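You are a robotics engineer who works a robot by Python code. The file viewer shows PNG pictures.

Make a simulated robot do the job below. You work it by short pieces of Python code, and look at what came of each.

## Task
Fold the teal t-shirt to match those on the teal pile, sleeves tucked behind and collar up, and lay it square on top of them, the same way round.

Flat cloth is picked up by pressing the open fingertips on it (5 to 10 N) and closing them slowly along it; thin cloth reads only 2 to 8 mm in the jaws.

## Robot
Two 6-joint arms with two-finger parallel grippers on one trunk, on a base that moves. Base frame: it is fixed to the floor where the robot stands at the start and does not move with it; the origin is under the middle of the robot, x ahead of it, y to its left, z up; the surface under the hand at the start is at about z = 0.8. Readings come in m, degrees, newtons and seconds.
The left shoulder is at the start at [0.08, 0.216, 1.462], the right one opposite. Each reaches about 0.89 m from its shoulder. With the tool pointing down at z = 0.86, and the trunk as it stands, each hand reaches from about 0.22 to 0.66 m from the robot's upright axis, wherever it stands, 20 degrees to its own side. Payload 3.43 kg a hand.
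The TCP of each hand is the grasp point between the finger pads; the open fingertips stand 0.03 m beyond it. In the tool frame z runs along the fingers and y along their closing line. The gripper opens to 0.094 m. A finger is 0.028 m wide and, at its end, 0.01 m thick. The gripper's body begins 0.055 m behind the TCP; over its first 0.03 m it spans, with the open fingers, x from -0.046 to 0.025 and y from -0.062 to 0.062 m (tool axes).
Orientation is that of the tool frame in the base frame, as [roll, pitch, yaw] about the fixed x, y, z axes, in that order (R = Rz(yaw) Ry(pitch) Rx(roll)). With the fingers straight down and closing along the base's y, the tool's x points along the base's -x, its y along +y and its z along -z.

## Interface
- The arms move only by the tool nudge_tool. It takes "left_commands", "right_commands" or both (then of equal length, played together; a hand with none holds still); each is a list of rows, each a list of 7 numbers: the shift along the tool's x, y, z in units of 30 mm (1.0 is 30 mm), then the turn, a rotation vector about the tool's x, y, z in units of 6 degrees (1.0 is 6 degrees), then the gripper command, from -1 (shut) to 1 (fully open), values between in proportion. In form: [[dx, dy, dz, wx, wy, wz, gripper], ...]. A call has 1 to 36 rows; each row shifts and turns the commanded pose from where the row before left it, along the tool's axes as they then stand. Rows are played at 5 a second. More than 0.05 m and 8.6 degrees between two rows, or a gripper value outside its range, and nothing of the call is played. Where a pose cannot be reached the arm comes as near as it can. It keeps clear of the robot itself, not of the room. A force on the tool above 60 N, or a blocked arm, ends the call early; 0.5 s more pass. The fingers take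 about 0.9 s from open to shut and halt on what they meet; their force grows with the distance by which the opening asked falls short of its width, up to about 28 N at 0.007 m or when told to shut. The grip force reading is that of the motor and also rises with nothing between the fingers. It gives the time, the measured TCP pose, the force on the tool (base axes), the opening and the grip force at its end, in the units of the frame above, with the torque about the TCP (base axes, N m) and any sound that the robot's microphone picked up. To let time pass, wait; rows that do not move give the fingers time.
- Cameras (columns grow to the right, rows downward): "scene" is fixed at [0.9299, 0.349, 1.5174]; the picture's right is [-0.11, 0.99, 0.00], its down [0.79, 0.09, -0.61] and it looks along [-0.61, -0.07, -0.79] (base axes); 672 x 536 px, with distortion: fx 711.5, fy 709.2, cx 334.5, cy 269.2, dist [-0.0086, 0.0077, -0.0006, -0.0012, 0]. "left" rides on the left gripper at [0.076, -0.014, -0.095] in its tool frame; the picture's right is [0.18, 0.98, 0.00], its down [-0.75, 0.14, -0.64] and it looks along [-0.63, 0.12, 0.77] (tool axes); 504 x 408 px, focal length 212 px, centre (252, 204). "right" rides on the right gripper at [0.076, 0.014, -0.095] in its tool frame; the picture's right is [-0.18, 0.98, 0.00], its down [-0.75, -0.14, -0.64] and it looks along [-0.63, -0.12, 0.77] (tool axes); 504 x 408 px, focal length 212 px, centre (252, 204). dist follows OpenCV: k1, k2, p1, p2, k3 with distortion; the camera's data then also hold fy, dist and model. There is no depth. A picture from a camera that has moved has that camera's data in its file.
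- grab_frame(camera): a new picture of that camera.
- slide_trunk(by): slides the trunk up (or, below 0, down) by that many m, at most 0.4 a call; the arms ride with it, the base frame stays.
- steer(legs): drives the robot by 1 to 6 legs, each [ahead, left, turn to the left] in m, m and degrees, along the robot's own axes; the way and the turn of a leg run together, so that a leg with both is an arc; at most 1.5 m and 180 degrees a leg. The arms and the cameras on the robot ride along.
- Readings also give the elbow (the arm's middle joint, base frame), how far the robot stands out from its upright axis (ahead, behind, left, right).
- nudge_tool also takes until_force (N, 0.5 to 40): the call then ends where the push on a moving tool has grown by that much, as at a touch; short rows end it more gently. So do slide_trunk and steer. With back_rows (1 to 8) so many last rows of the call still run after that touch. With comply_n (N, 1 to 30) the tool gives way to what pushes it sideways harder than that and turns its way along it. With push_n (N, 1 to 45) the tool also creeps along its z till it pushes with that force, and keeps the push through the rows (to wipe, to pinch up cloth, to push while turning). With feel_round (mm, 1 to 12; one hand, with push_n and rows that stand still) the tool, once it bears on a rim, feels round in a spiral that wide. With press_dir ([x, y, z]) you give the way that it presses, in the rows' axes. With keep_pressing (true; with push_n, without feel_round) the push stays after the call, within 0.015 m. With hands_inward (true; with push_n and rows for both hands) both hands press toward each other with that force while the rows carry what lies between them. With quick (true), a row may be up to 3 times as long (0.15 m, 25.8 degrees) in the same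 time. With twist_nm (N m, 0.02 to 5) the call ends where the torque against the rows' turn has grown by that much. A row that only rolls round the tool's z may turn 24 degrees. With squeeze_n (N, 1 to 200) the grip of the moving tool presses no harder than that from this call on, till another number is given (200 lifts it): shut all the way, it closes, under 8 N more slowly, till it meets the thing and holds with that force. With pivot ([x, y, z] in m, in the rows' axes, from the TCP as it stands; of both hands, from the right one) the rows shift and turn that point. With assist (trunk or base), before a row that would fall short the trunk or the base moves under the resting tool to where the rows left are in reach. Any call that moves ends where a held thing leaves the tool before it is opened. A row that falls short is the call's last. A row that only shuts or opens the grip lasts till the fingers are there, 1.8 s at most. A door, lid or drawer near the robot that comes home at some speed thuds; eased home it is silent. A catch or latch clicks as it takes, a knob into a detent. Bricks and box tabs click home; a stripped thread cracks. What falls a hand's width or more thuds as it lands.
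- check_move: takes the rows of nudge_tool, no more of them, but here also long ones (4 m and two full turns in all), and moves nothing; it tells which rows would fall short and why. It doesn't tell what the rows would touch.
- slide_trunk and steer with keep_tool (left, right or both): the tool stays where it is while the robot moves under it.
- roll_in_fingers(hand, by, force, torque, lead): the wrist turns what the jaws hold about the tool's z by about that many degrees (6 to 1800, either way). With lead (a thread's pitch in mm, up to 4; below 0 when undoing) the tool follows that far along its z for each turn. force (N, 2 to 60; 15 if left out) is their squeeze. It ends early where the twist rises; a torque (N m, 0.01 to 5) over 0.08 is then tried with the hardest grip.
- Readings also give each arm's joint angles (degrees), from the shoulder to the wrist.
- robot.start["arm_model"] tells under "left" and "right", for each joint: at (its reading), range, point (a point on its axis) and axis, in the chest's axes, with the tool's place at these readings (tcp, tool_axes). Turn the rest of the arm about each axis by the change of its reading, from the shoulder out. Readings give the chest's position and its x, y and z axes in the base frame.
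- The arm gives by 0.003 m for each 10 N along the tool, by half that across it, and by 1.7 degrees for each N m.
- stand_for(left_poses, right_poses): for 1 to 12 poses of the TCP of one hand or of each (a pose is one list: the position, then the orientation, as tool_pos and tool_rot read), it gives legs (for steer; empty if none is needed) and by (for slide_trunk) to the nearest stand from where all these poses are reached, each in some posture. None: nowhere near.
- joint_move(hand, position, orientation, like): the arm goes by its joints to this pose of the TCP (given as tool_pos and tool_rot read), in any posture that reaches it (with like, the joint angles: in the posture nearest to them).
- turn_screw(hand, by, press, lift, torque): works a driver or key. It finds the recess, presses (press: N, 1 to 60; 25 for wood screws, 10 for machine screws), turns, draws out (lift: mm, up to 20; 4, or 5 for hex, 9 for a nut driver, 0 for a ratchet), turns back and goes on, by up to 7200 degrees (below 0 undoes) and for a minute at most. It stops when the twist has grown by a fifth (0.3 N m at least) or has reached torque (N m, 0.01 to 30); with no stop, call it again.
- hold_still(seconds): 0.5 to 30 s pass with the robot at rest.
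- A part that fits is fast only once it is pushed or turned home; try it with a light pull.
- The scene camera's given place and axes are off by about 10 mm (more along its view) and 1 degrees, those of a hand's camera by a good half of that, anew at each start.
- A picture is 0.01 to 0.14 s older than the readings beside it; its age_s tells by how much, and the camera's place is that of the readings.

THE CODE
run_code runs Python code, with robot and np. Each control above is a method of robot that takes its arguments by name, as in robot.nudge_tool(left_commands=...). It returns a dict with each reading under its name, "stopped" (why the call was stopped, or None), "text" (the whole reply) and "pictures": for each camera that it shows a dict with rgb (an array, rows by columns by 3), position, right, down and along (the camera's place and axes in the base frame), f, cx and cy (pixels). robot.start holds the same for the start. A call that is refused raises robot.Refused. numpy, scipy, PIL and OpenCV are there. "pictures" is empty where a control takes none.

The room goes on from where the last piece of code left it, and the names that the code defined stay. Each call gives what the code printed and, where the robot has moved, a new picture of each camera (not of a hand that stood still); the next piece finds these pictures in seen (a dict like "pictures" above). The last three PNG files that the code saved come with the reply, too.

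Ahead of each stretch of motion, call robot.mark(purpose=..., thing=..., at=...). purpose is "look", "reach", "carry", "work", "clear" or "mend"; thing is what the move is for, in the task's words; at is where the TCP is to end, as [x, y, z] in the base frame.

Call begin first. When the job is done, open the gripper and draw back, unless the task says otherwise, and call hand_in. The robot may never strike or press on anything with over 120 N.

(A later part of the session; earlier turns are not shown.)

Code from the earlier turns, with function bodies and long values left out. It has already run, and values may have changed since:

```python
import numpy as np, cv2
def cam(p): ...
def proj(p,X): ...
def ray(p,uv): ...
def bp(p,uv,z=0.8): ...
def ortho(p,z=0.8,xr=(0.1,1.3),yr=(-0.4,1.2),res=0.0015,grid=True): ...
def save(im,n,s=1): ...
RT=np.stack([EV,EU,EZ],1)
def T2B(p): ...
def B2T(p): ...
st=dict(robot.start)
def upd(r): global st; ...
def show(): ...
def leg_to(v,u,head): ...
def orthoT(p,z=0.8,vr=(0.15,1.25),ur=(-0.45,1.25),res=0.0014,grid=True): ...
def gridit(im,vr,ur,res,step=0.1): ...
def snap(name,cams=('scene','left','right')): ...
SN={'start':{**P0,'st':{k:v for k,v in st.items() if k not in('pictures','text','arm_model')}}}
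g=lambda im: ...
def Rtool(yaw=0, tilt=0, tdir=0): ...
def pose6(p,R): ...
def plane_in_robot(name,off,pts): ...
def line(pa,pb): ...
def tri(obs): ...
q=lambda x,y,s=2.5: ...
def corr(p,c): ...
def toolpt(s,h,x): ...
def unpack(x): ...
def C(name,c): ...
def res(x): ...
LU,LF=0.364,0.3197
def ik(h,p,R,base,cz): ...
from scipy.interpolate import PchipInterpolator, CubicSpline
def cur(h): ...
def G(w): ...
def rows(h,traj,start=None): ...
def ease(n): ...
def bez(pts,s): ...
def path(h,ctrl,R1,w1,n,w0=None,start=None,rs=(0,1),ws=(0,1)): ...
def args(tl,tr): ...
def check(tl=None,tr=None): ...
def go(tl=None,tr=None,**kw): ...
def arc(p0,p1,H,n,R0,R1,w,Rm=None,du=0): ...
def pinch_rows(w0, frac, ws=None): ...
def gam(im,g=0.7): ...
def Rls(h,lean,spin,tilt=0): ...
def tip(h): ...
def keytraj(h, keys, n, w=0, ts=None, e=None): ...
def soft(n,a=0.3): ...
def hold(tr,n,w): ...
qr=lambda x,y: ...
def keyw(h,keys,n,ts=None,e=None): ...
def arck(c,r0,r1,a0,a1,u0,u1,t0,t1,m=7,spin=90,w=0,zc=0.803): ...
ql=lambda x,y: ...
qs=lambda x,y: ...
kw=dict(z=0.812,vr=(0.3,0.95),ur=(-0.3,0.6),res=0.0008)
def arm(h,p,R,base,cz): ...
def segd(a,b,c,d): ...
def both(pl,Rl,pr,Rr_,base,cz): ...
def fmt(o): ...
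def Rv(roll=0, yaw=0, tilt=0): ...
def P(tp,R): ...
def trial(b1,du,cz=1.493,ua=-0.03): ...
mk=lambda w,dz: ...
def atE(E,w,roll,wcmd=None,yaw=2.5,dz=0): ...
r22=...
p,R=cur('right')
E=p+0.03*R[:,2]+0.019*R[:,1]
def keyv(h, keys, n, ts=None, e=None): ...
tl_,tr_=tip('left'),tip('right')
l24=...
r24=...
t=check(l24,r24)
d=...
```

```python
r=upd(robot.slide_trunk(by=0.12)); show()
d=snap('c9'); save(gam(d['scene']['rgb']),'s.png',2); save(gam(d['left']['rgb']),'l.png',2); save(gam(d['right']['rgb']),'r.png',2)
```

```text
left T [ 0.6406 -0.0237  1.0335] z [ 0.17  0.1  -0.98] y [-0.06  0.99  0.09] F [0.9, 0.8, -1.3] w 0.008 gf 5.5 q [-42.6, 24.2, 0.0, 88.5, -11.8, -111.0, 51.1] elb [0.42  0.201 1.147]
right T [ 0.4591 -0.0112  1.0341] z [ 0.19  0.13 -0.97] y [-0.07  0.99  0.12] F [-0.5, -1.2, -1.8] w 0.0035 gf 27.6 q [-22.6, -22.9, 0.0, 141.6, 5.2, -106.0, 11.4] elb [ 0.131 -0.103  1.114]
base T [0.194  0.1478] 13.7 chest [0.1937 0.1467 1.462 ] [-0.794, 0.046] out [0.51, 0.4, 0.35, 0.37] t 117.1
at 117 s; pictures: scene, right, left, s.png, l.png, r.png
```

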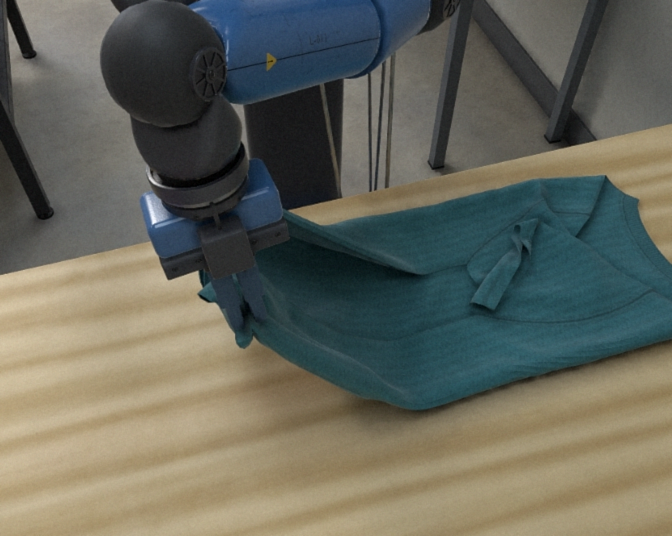

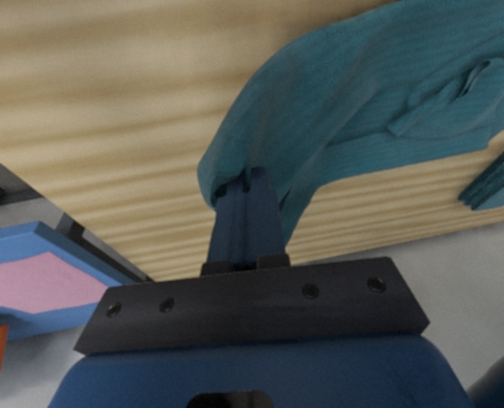

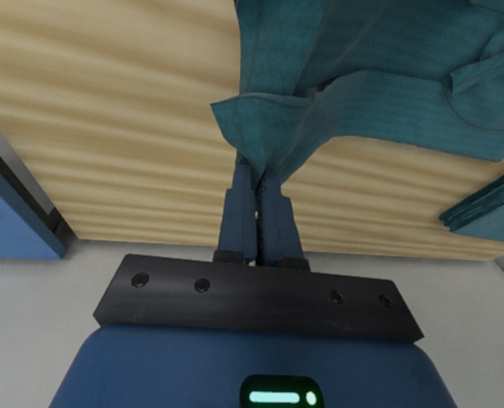

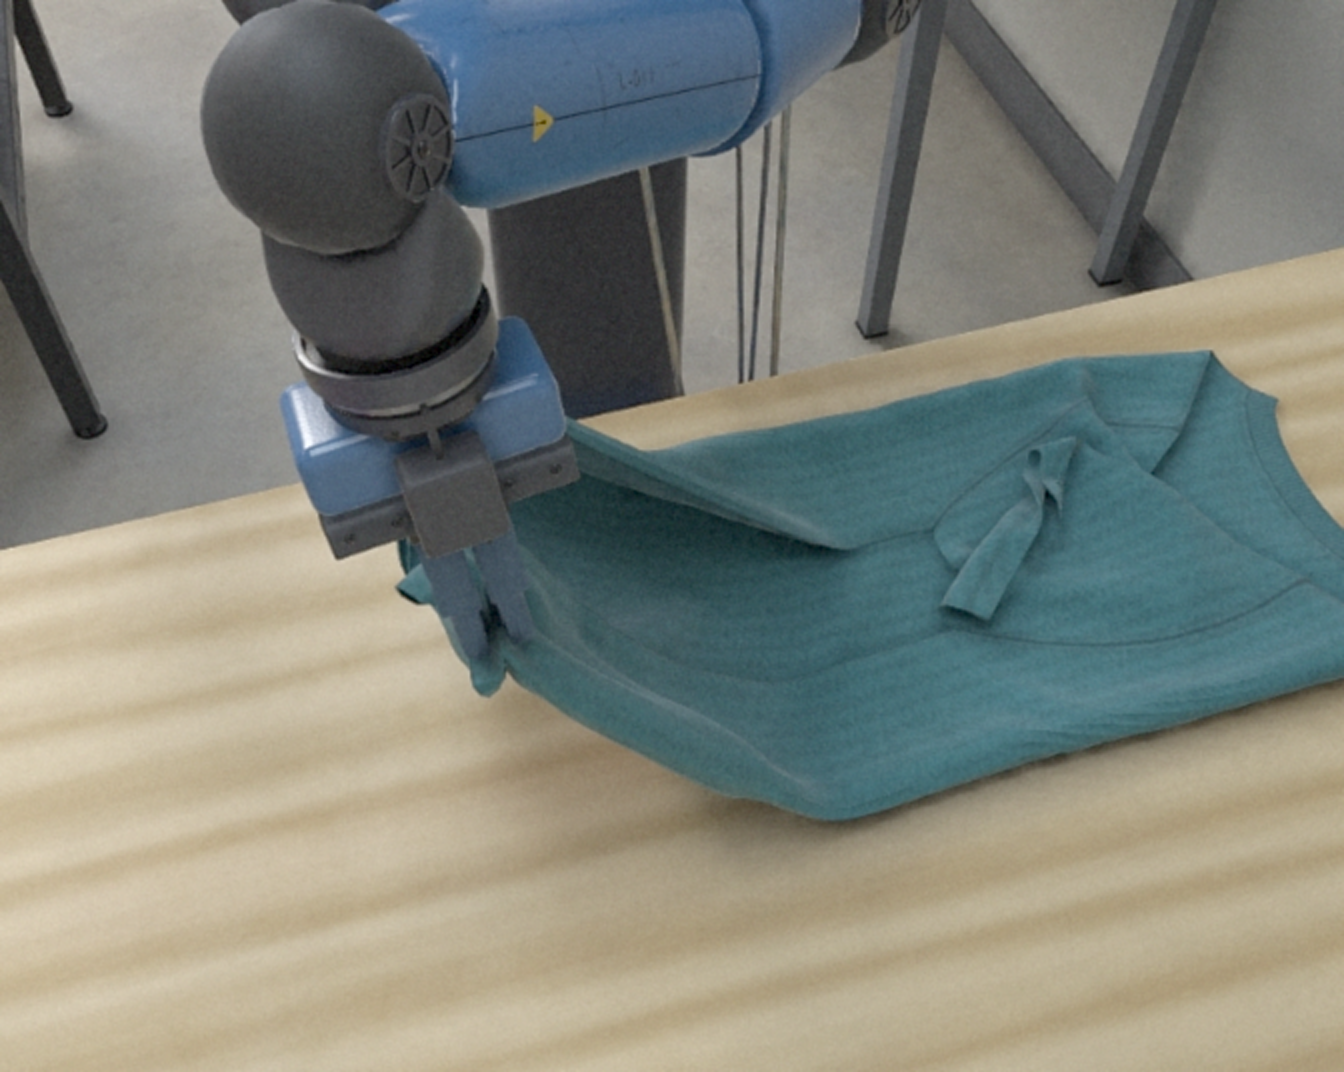

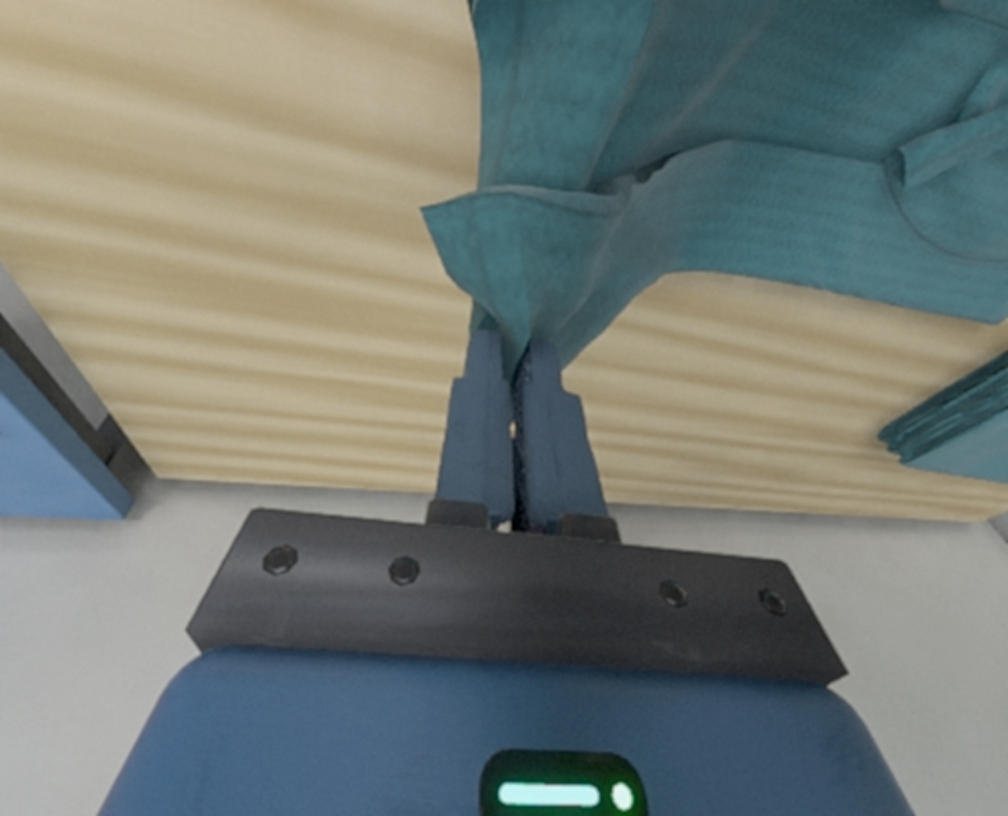

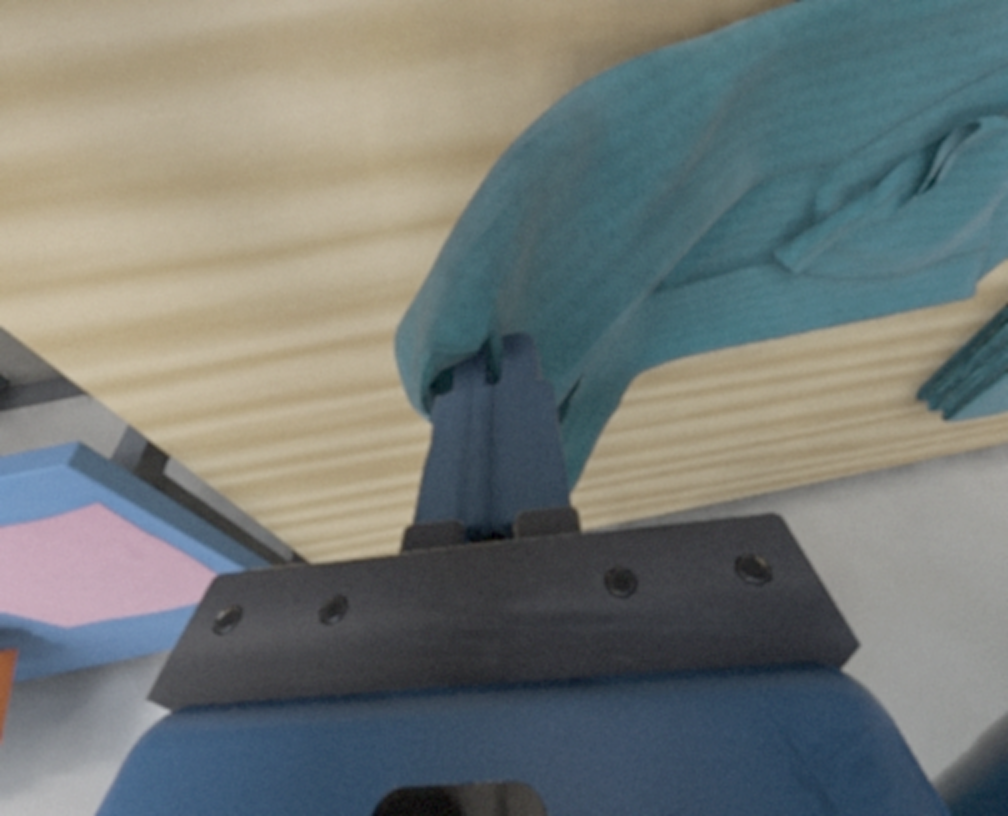

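```python
show()
```

```text
left T [ 0.6406 -0.0237  1.0335] z [ 0.17  0.1  -0.98] y [-0.06  0.99  0.09] F [0.9, 0.8, -1.3] w 0.008 gf 5.5 q [-42.6, 24.2, 0.0, 88.5, -11.8, -111.0, 51.1] elb [0.42  0.201 1.147]
right T [ 0.4591 -0.0112  1.0341] z [ 0.19  0.13 -0.97] y [-0.07  0.99  0.12] F [-0.5, -1.2, -1.8] w 0.0035 gf 27.6 q [-22.6, -22.9, 0.0, 141.6, 5.2, -106.0, 11.4] elb [ 0.131 -0.103  1.114]
base T [0.194  0.1478] 13.7 chest [0.1937 0.1467 1.462 ] [-0.794, 0.046] out [0.51, 0.4, 0.35, 0.37] t 117.1
at 117 s; pictures: none, as the robot has not moved
```

```python
d=snap('c0')
save(d['scene']['rgb'],'s.png',1.5)
save(d['left']['rgb'],'l.png',2)
save(d['right']['rgb'],'r.png',2)
print(kw)
```

```text
{'z': 0.812, 'vr': (0.3, 0.95), 'ur': (-0.3, 0.6), 'res': 0.0008}
at 118 s; pictures: s.png, l.png, r.png
```

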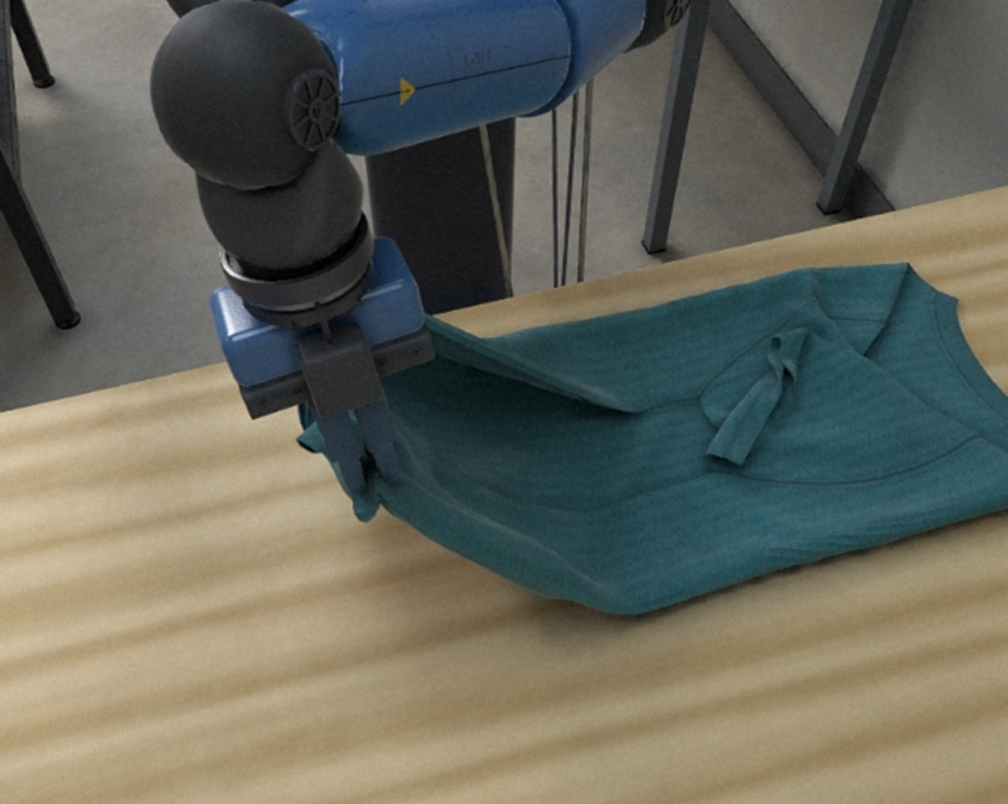

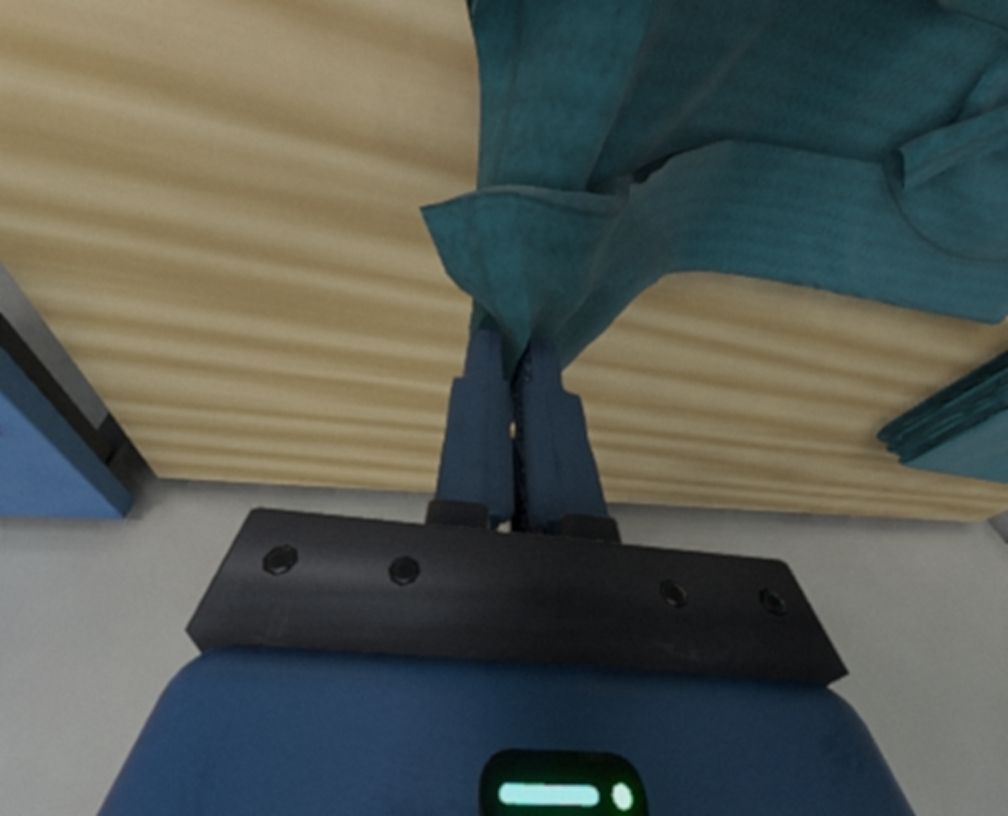

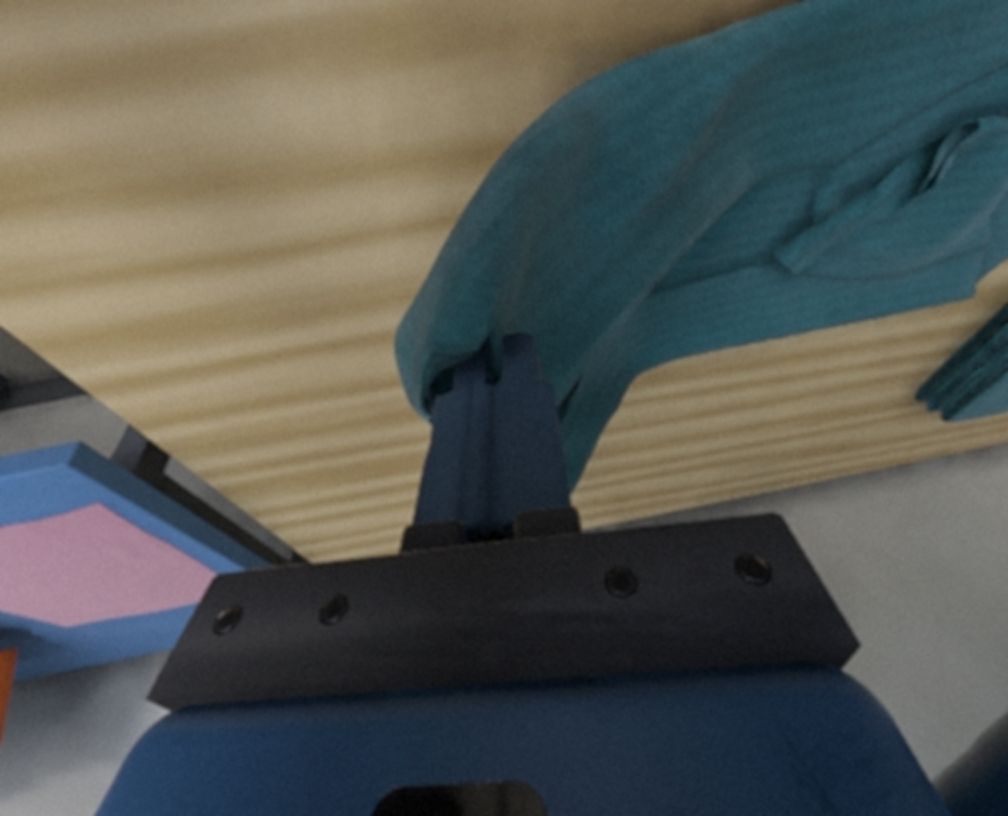

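```python
leg=leg_to(0.202,0.52,13.7); print(leg)
robot.mark(purpose='work',thing='fold the hem of the teal t-shirt up to the shoulders',at=[float(x) for x in T2B([0.658,0.461,0.868])])
r=upd(robot.steer(legs=[leg])); show()
d=snap('c1')
save(d['scene']['rgb'],'s.png',1.5)
save(d['left']['rgb'],'l.png',2)
save(d['right']['rgb'],'r.png',2)
```

```text
[-0.05804588557034254, 0.36776126890777483, 0.0]
left T [0.6486 0.3472 1.0338] z [ 0.17  0.1  -0.98] y [-0.06  0.99  0.09] F [-0.1, 0.0, -0.5] w 0.008 gf 6.2 q [-42.6, 24.2, 0.0, 88.6, -11.8, -111.0, 51.1] elb [0.428 0.573 1.147]
right T [0.467  0.3598 1.0342] z [ 0.19  0.13 -0.97] y [-0.07  0.99  0.12] F [-1.3, -0.6, -1.1] w 0.0035 gf 28.5 q [-22.6, -22.9, 0.0, 141.6, 5.2, -106.1, 11.4] elb [0.138 0.27  1.114]
base T [0.203 0.518] 13.8 chest [0.2015 0.517  1.4621] [-0.794, 0.046] out [0.51, 0.39, 0.33, 0.35] t 120.5
at 121 s; pictures: scene, right, left, s.png, l.png, r.png
```

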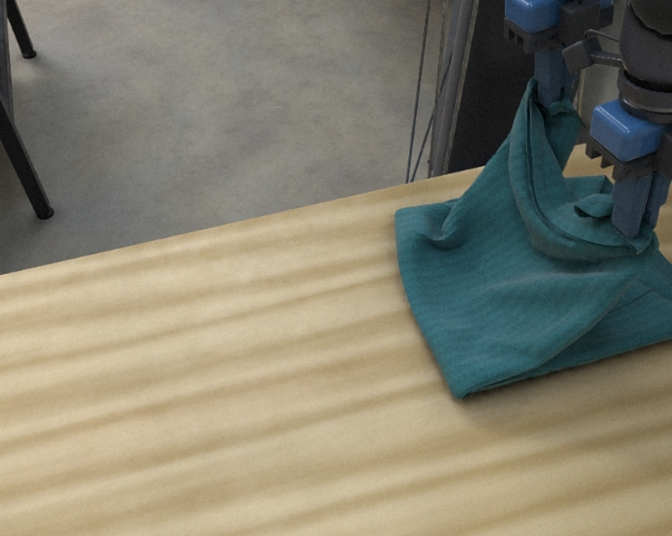

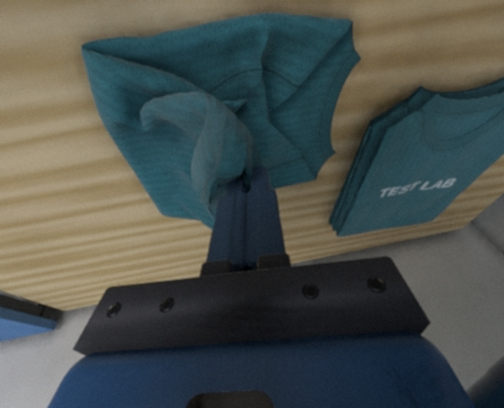

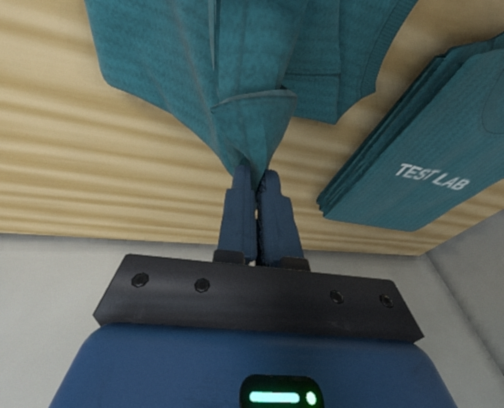

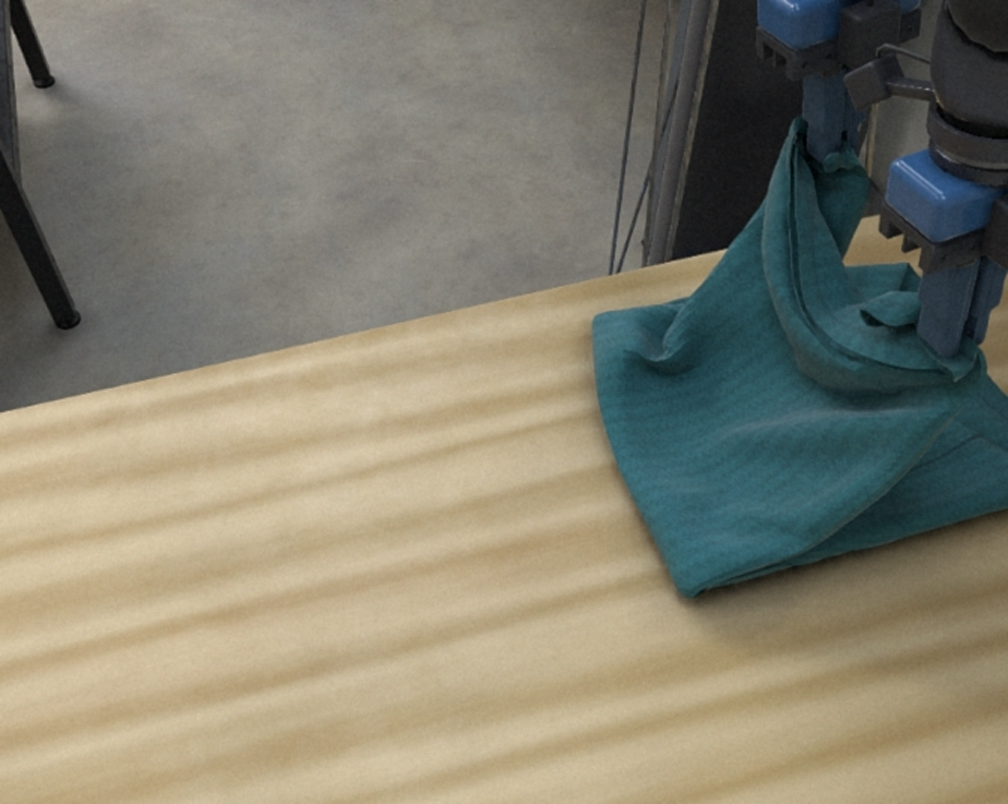

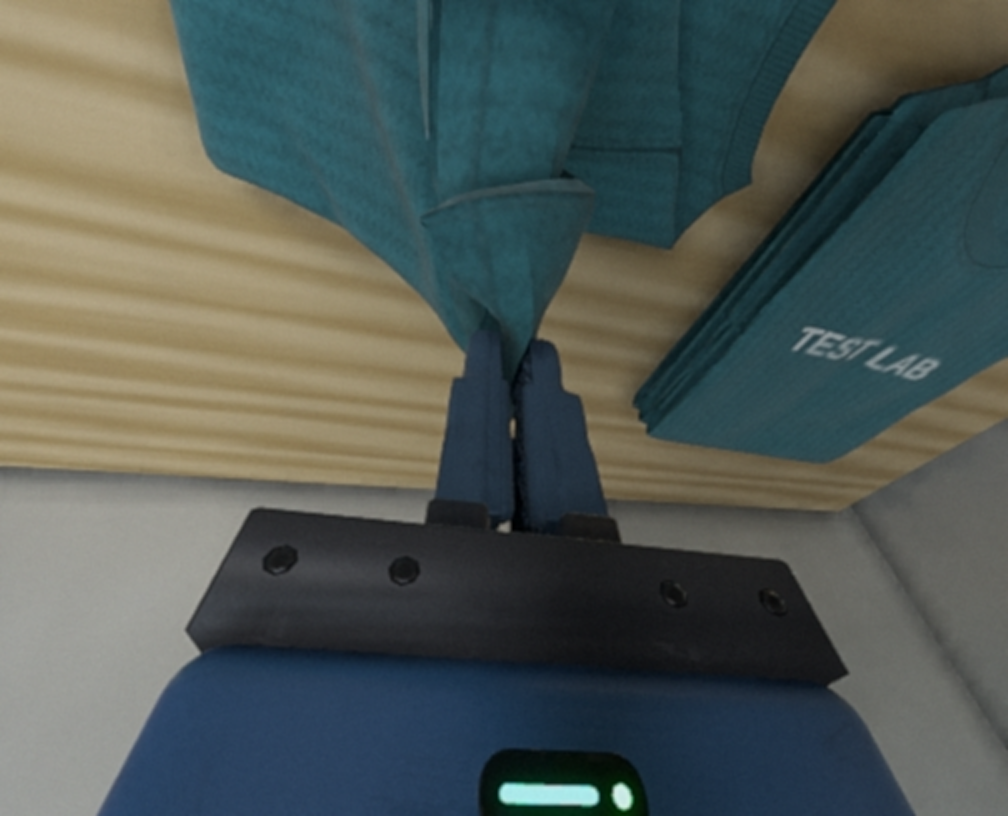

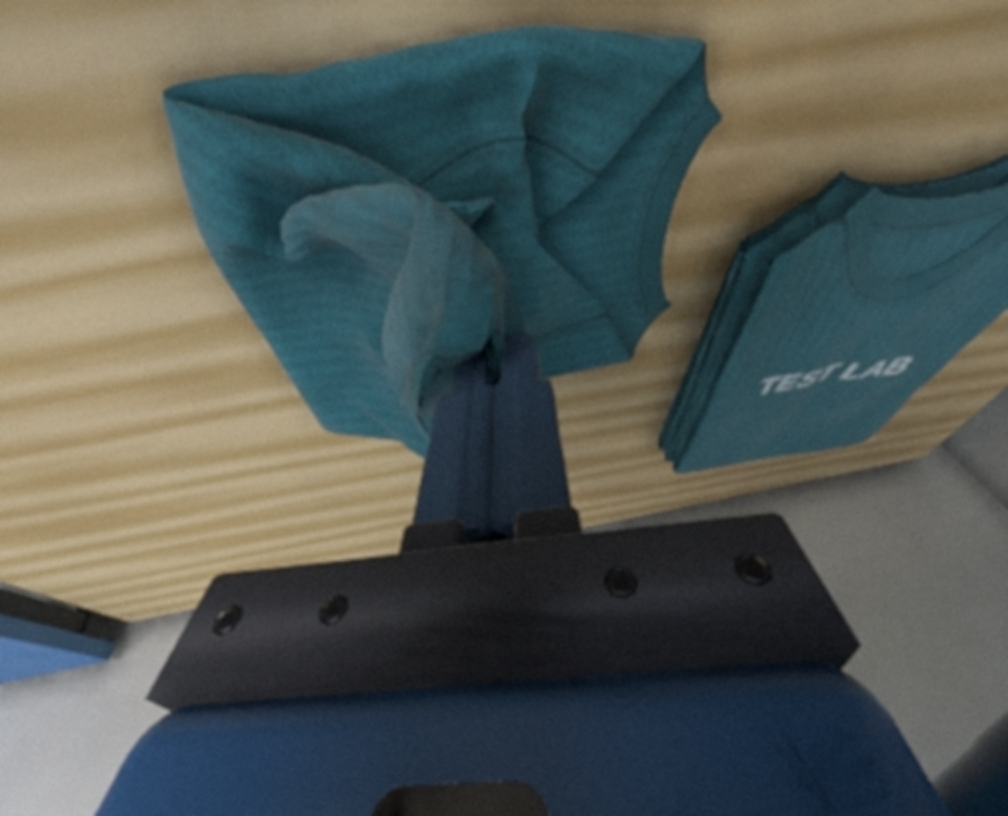

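```python
k=dict(z=0.812,vr=(0.3,0.95),ur=(0.05,0.95),res=0.0008)
save(gam(orthoT(C('c1','scene'),**k)),'o1.png')
save(gam(orthoT(C('c1','right'),**k)),'o2.png')
im=SN['c1']['scene']['rgb'][40:420,370:672]
save(gam(im),'z.png',3)
print(tip('left'),tip('right'))
```

```text
[0.6535 0.3502 1.0044] [0.4728 0.3638 1.005 ]
at 121 s; pictures: o1.png, o2.png, z.png
```

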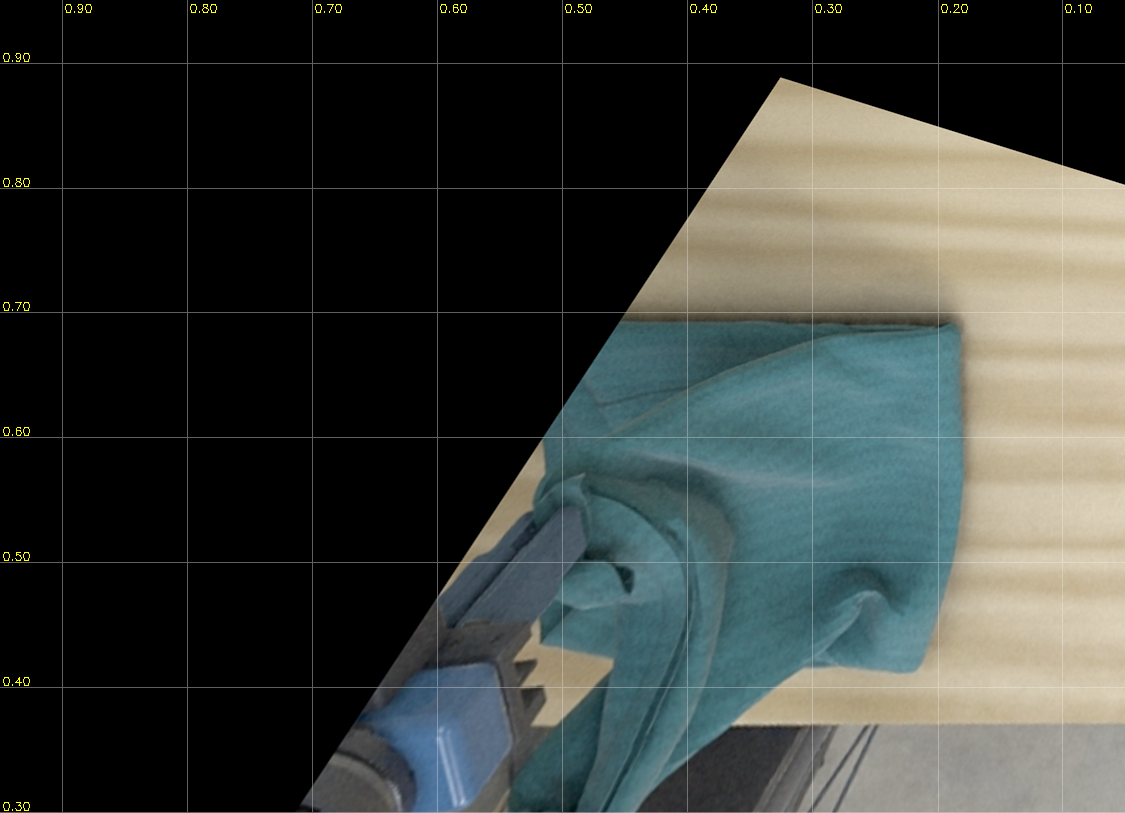

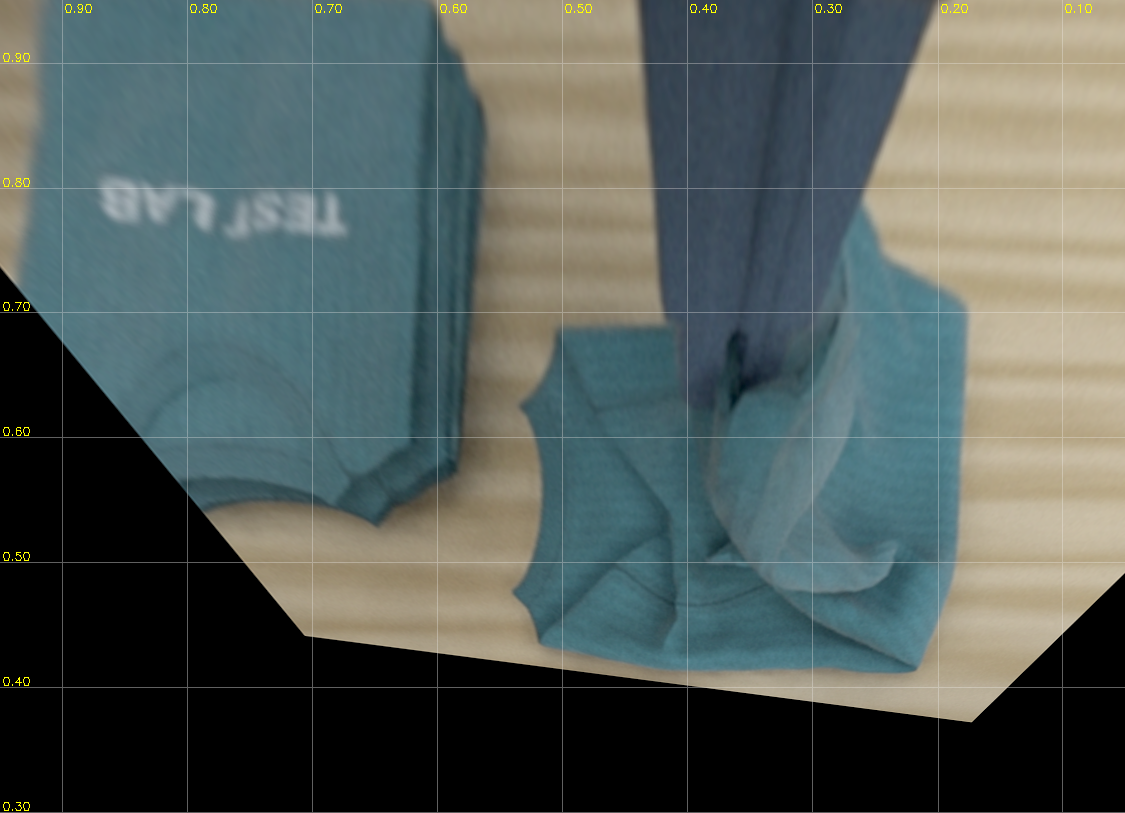

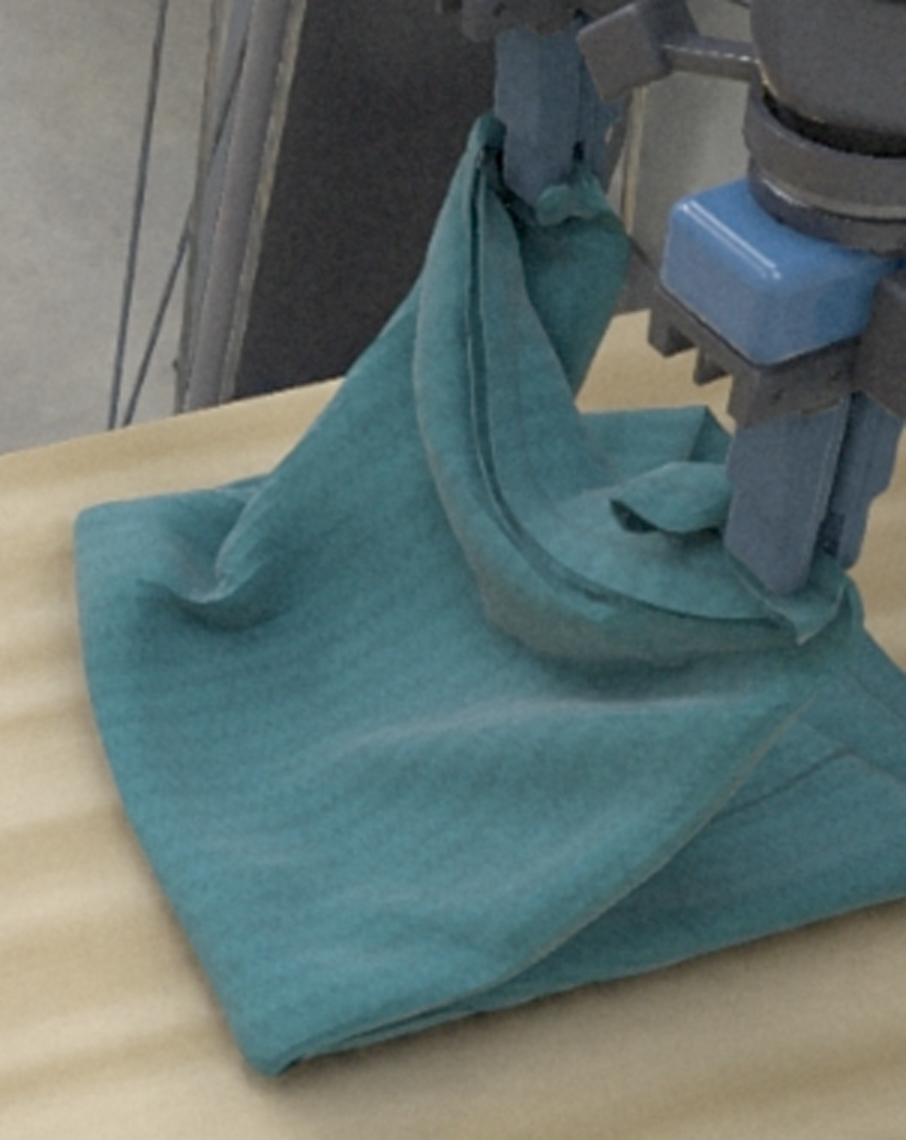

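```python
def bpu(p,uv,u):
    t,r=ray(p,uv); t=B2T(t); r=r@RT
    return t+r*((u-t[1])/r[:,1])[:,None]
ps=C('c1','scene')
pts=np.array([(485,120),(470,200),(470,330),(490,480),(540,560),(620,600),(740,620),(800,640)],float)
uv=(pts+.5)/3-.5+[370,40]
for u in (0.30,0.32,0.34):
    X=bpu(ps,uv,u); print(u,X[:,[0,2]].round(3).tolist(),np.linalg.norm(np.diff(X,axis=0),axis=1).sum())
save(gam(SN['c1']['right']['rgb'][20:260,60:340],0.6),'r.png',4)
save(gam(SN['c1']['left']['rgb'][0:240,100:380],0.6),'l.png',4)
print([ (proj(ps,T2B(tip(h)))[0]-[370,40])*3 for h in ('left','right')])
```

```text
0.3 [[0.508, 1.076], [0.512, 1.046], [0.533, 1.006], [0.568, 0.966], [0.605, 0.965], [0.646, 0.991], [0.691, 1.034], [0.713, 1.051]] 0.3038185376119541
0.32 [[0.481, 1.051], [0.486, 1.02], [0.507, 0.977], [0.544, 0.935], [0.584, 0.934], [0.626, 0.961], [0.675, 1.007], [0.697, 1.025]] 0.3209249818843595
0.34 [[0.454, 1.027], [0.459, 0.994], [0.481, 0.949], [0.52, 0.905], [0.562, 0.904], [0.607, 0.932], [0.658, 0.981], [0.682, 0.999]] 0.338031426156765
[array([784.7076, 554.2191]), array([551.9009, 186.5908])]
at 121 s; pictures: r.png, l.png
```

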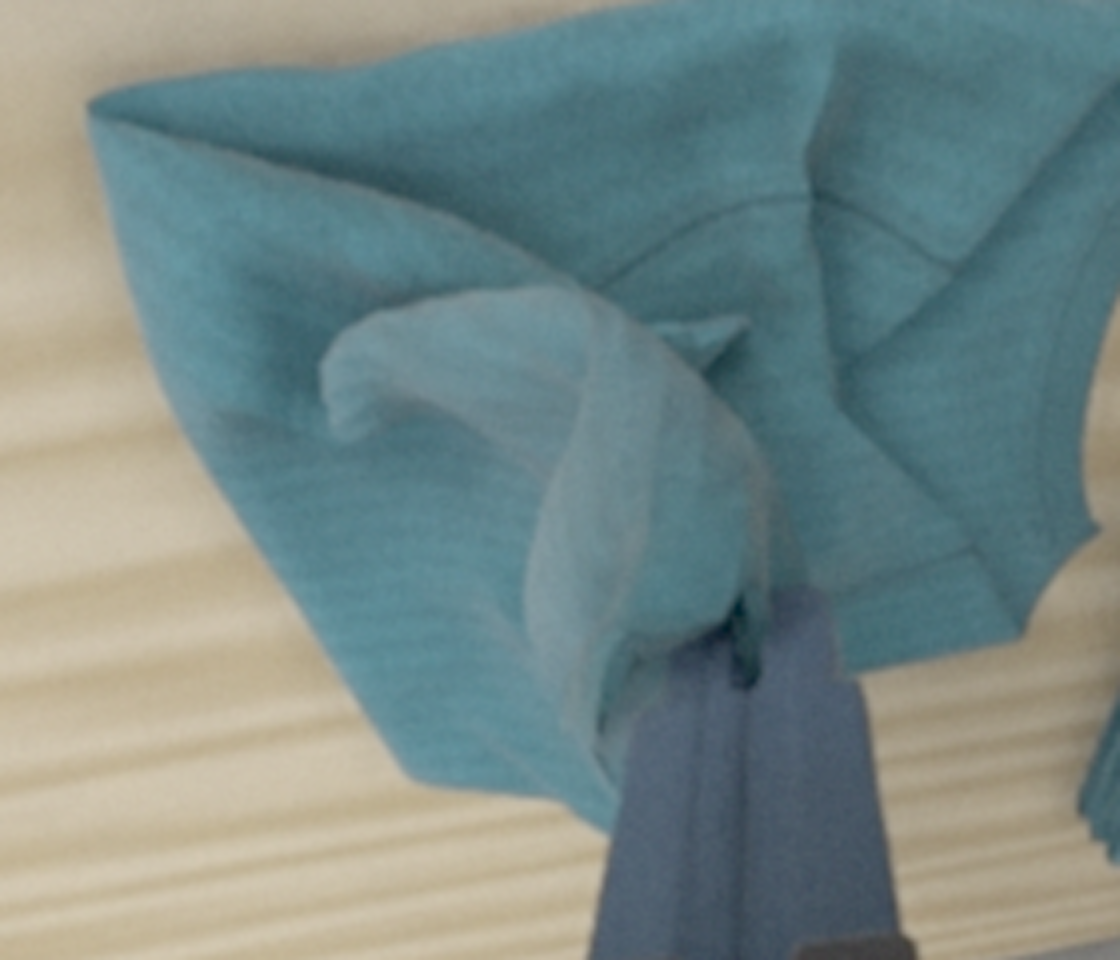

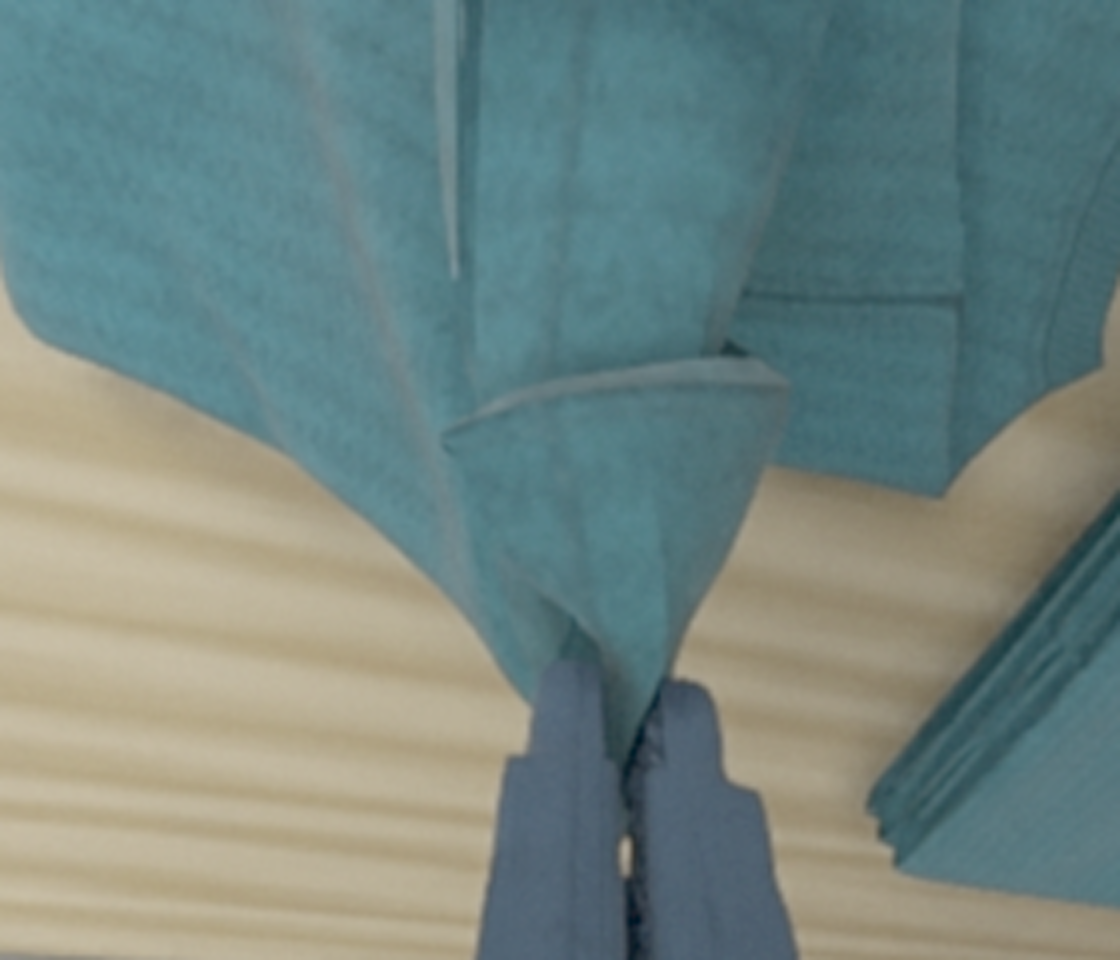

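```python
tl0,tr0=tip('left'),tip('right')
KL=[[*tl0,5,2.5,10,0],[0.657,0.405,0.945,3,2.5,7,0],[0.661,0.437,0.878,0,2.5,3,0]]
KR=[[*tr0,7,2.5,12,0],[0.437,0.41,0.975,4,2.5,8,0],[0.42,0.45,0.92,0,2.5,5,0]]
tl=keyv('left',KL,9); tr=keyv('right',KR,9)
t=check(tl,tr)
base=(0.203,0.518,-10.1)
for a,b in list(zip(tl,tr))[::2]: print(fmt(both(a[0],a[1],b[0],b[1],base,1.462)))
print(LU,LF)
print(args(tl,tr)['left_commands'][0],args(tl,tr)['right_commands'][0])
```

```text
left_commands 9 max step 0.021 m 1.2 deg
right_commands 9 max step 0.018 m 1.3 deg
every row is in reach
clr 0.031 | q1 -42 q2 22 q4 90 q6 110 D 0.534 elz 1.14 | q1 -26 q2 -24 q4 142 q6 105 D 0.296 elz 1.12
clr 0.047 | q1 -39 q2 18 q4 91 q6 107 D 0.530 elz 1.13 | q1 -35 q2 -25 q4 140 q6 105 D 0.304 elz 1.12
clr 0.050 | q1 -36 q2 15 q4 90 q6 103 D 0.533 elz 1.12 | q1 -44 q2 -24 q4 136 q6 104 D 0.324 elz 1.12
clr 0.052 | q1 -32 q2 13 q4 87 q6 98 D 0.543 elz 1.12 | q1 -51 q2 -23 q4 131 q6 102 D 0.353 elz 1.11
clr 0.055 | q1 -30 q2 12 q4 84 q6 94 D 0.556 elz 1.12 | q1 -55 q2 -21 q4 125 q6 101 D 0.379 elz 1.11
0.364 0.3197
[0.01597768877657282, 0.32621025403111736, 0.3328868482781031, 0.08990148901359274, 0.03736530078809564, -0.013208753408864411, -1.0] [0.23844918887005803, 0.2717264727561382, 0.093912993911763, 0.0994394575443398, 0.03705241739484389, -0.011978737325694773, -1.0]
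at 121 s; pictures: scene
```

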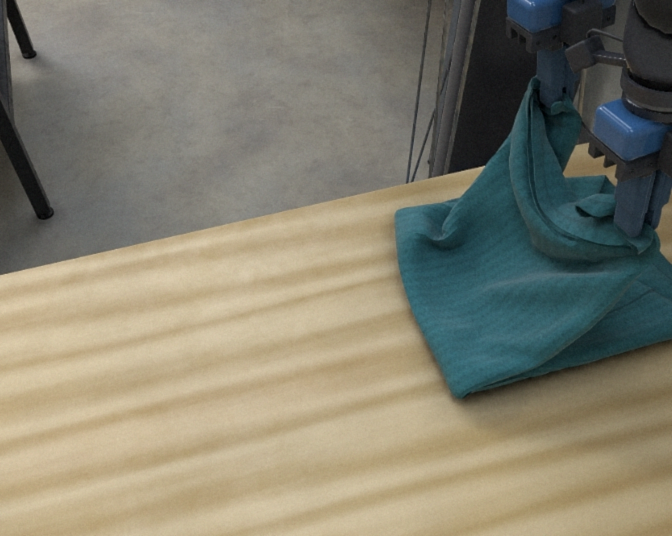

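```python
r=go(tl,tr); show()
d=snap('c2')
k=dict(z=0.812,vr=(0.3,0.95),ur=(0.05,0.95),res=0.0008)
save(gam(orthoT(C('c2','scene'),**k)),'o1.png')
im=SN['c2']['scene']['rgb'][40:420,370:672]
save(gam(im),'z.png',3)
save(gam(d['right']['rgb']),'r.png',2)
```

```text
left T [0.6592 0.4391 0.9079] z [ 0.05  0.   -1.  ] y [-0.04  1.   -0.  ] F [-0.5, 0.6, 0.7] w 0.008 gf 6.0 q [-30.1, 12.2, 0.0, 84.0, -2.0, -93.7, 42.5] elb [0.404 0.646 1.116]
right T [0.417  0.4514 0.95  ] z [ 0.09  0.01 -1.  ] y [-0.05  1.    0.  ] F [1.3, -0.2, -1.1] w 0.0035 gf 28.0 q [-55.0, -20.9, 0.0, 125.5, -3.2, -100.8, 41.5] elb [0.176 0.226 1.111]
base T [0.203  0.5183] 13.8 chest [0.2015 0.5195 1.4621] [-0.794, 0.046] out [0.51, 0.39, 0.33, 0.37] t 123.3
at 123 s; pictures: scene, right, left, o1.png, z.png, r.png
```

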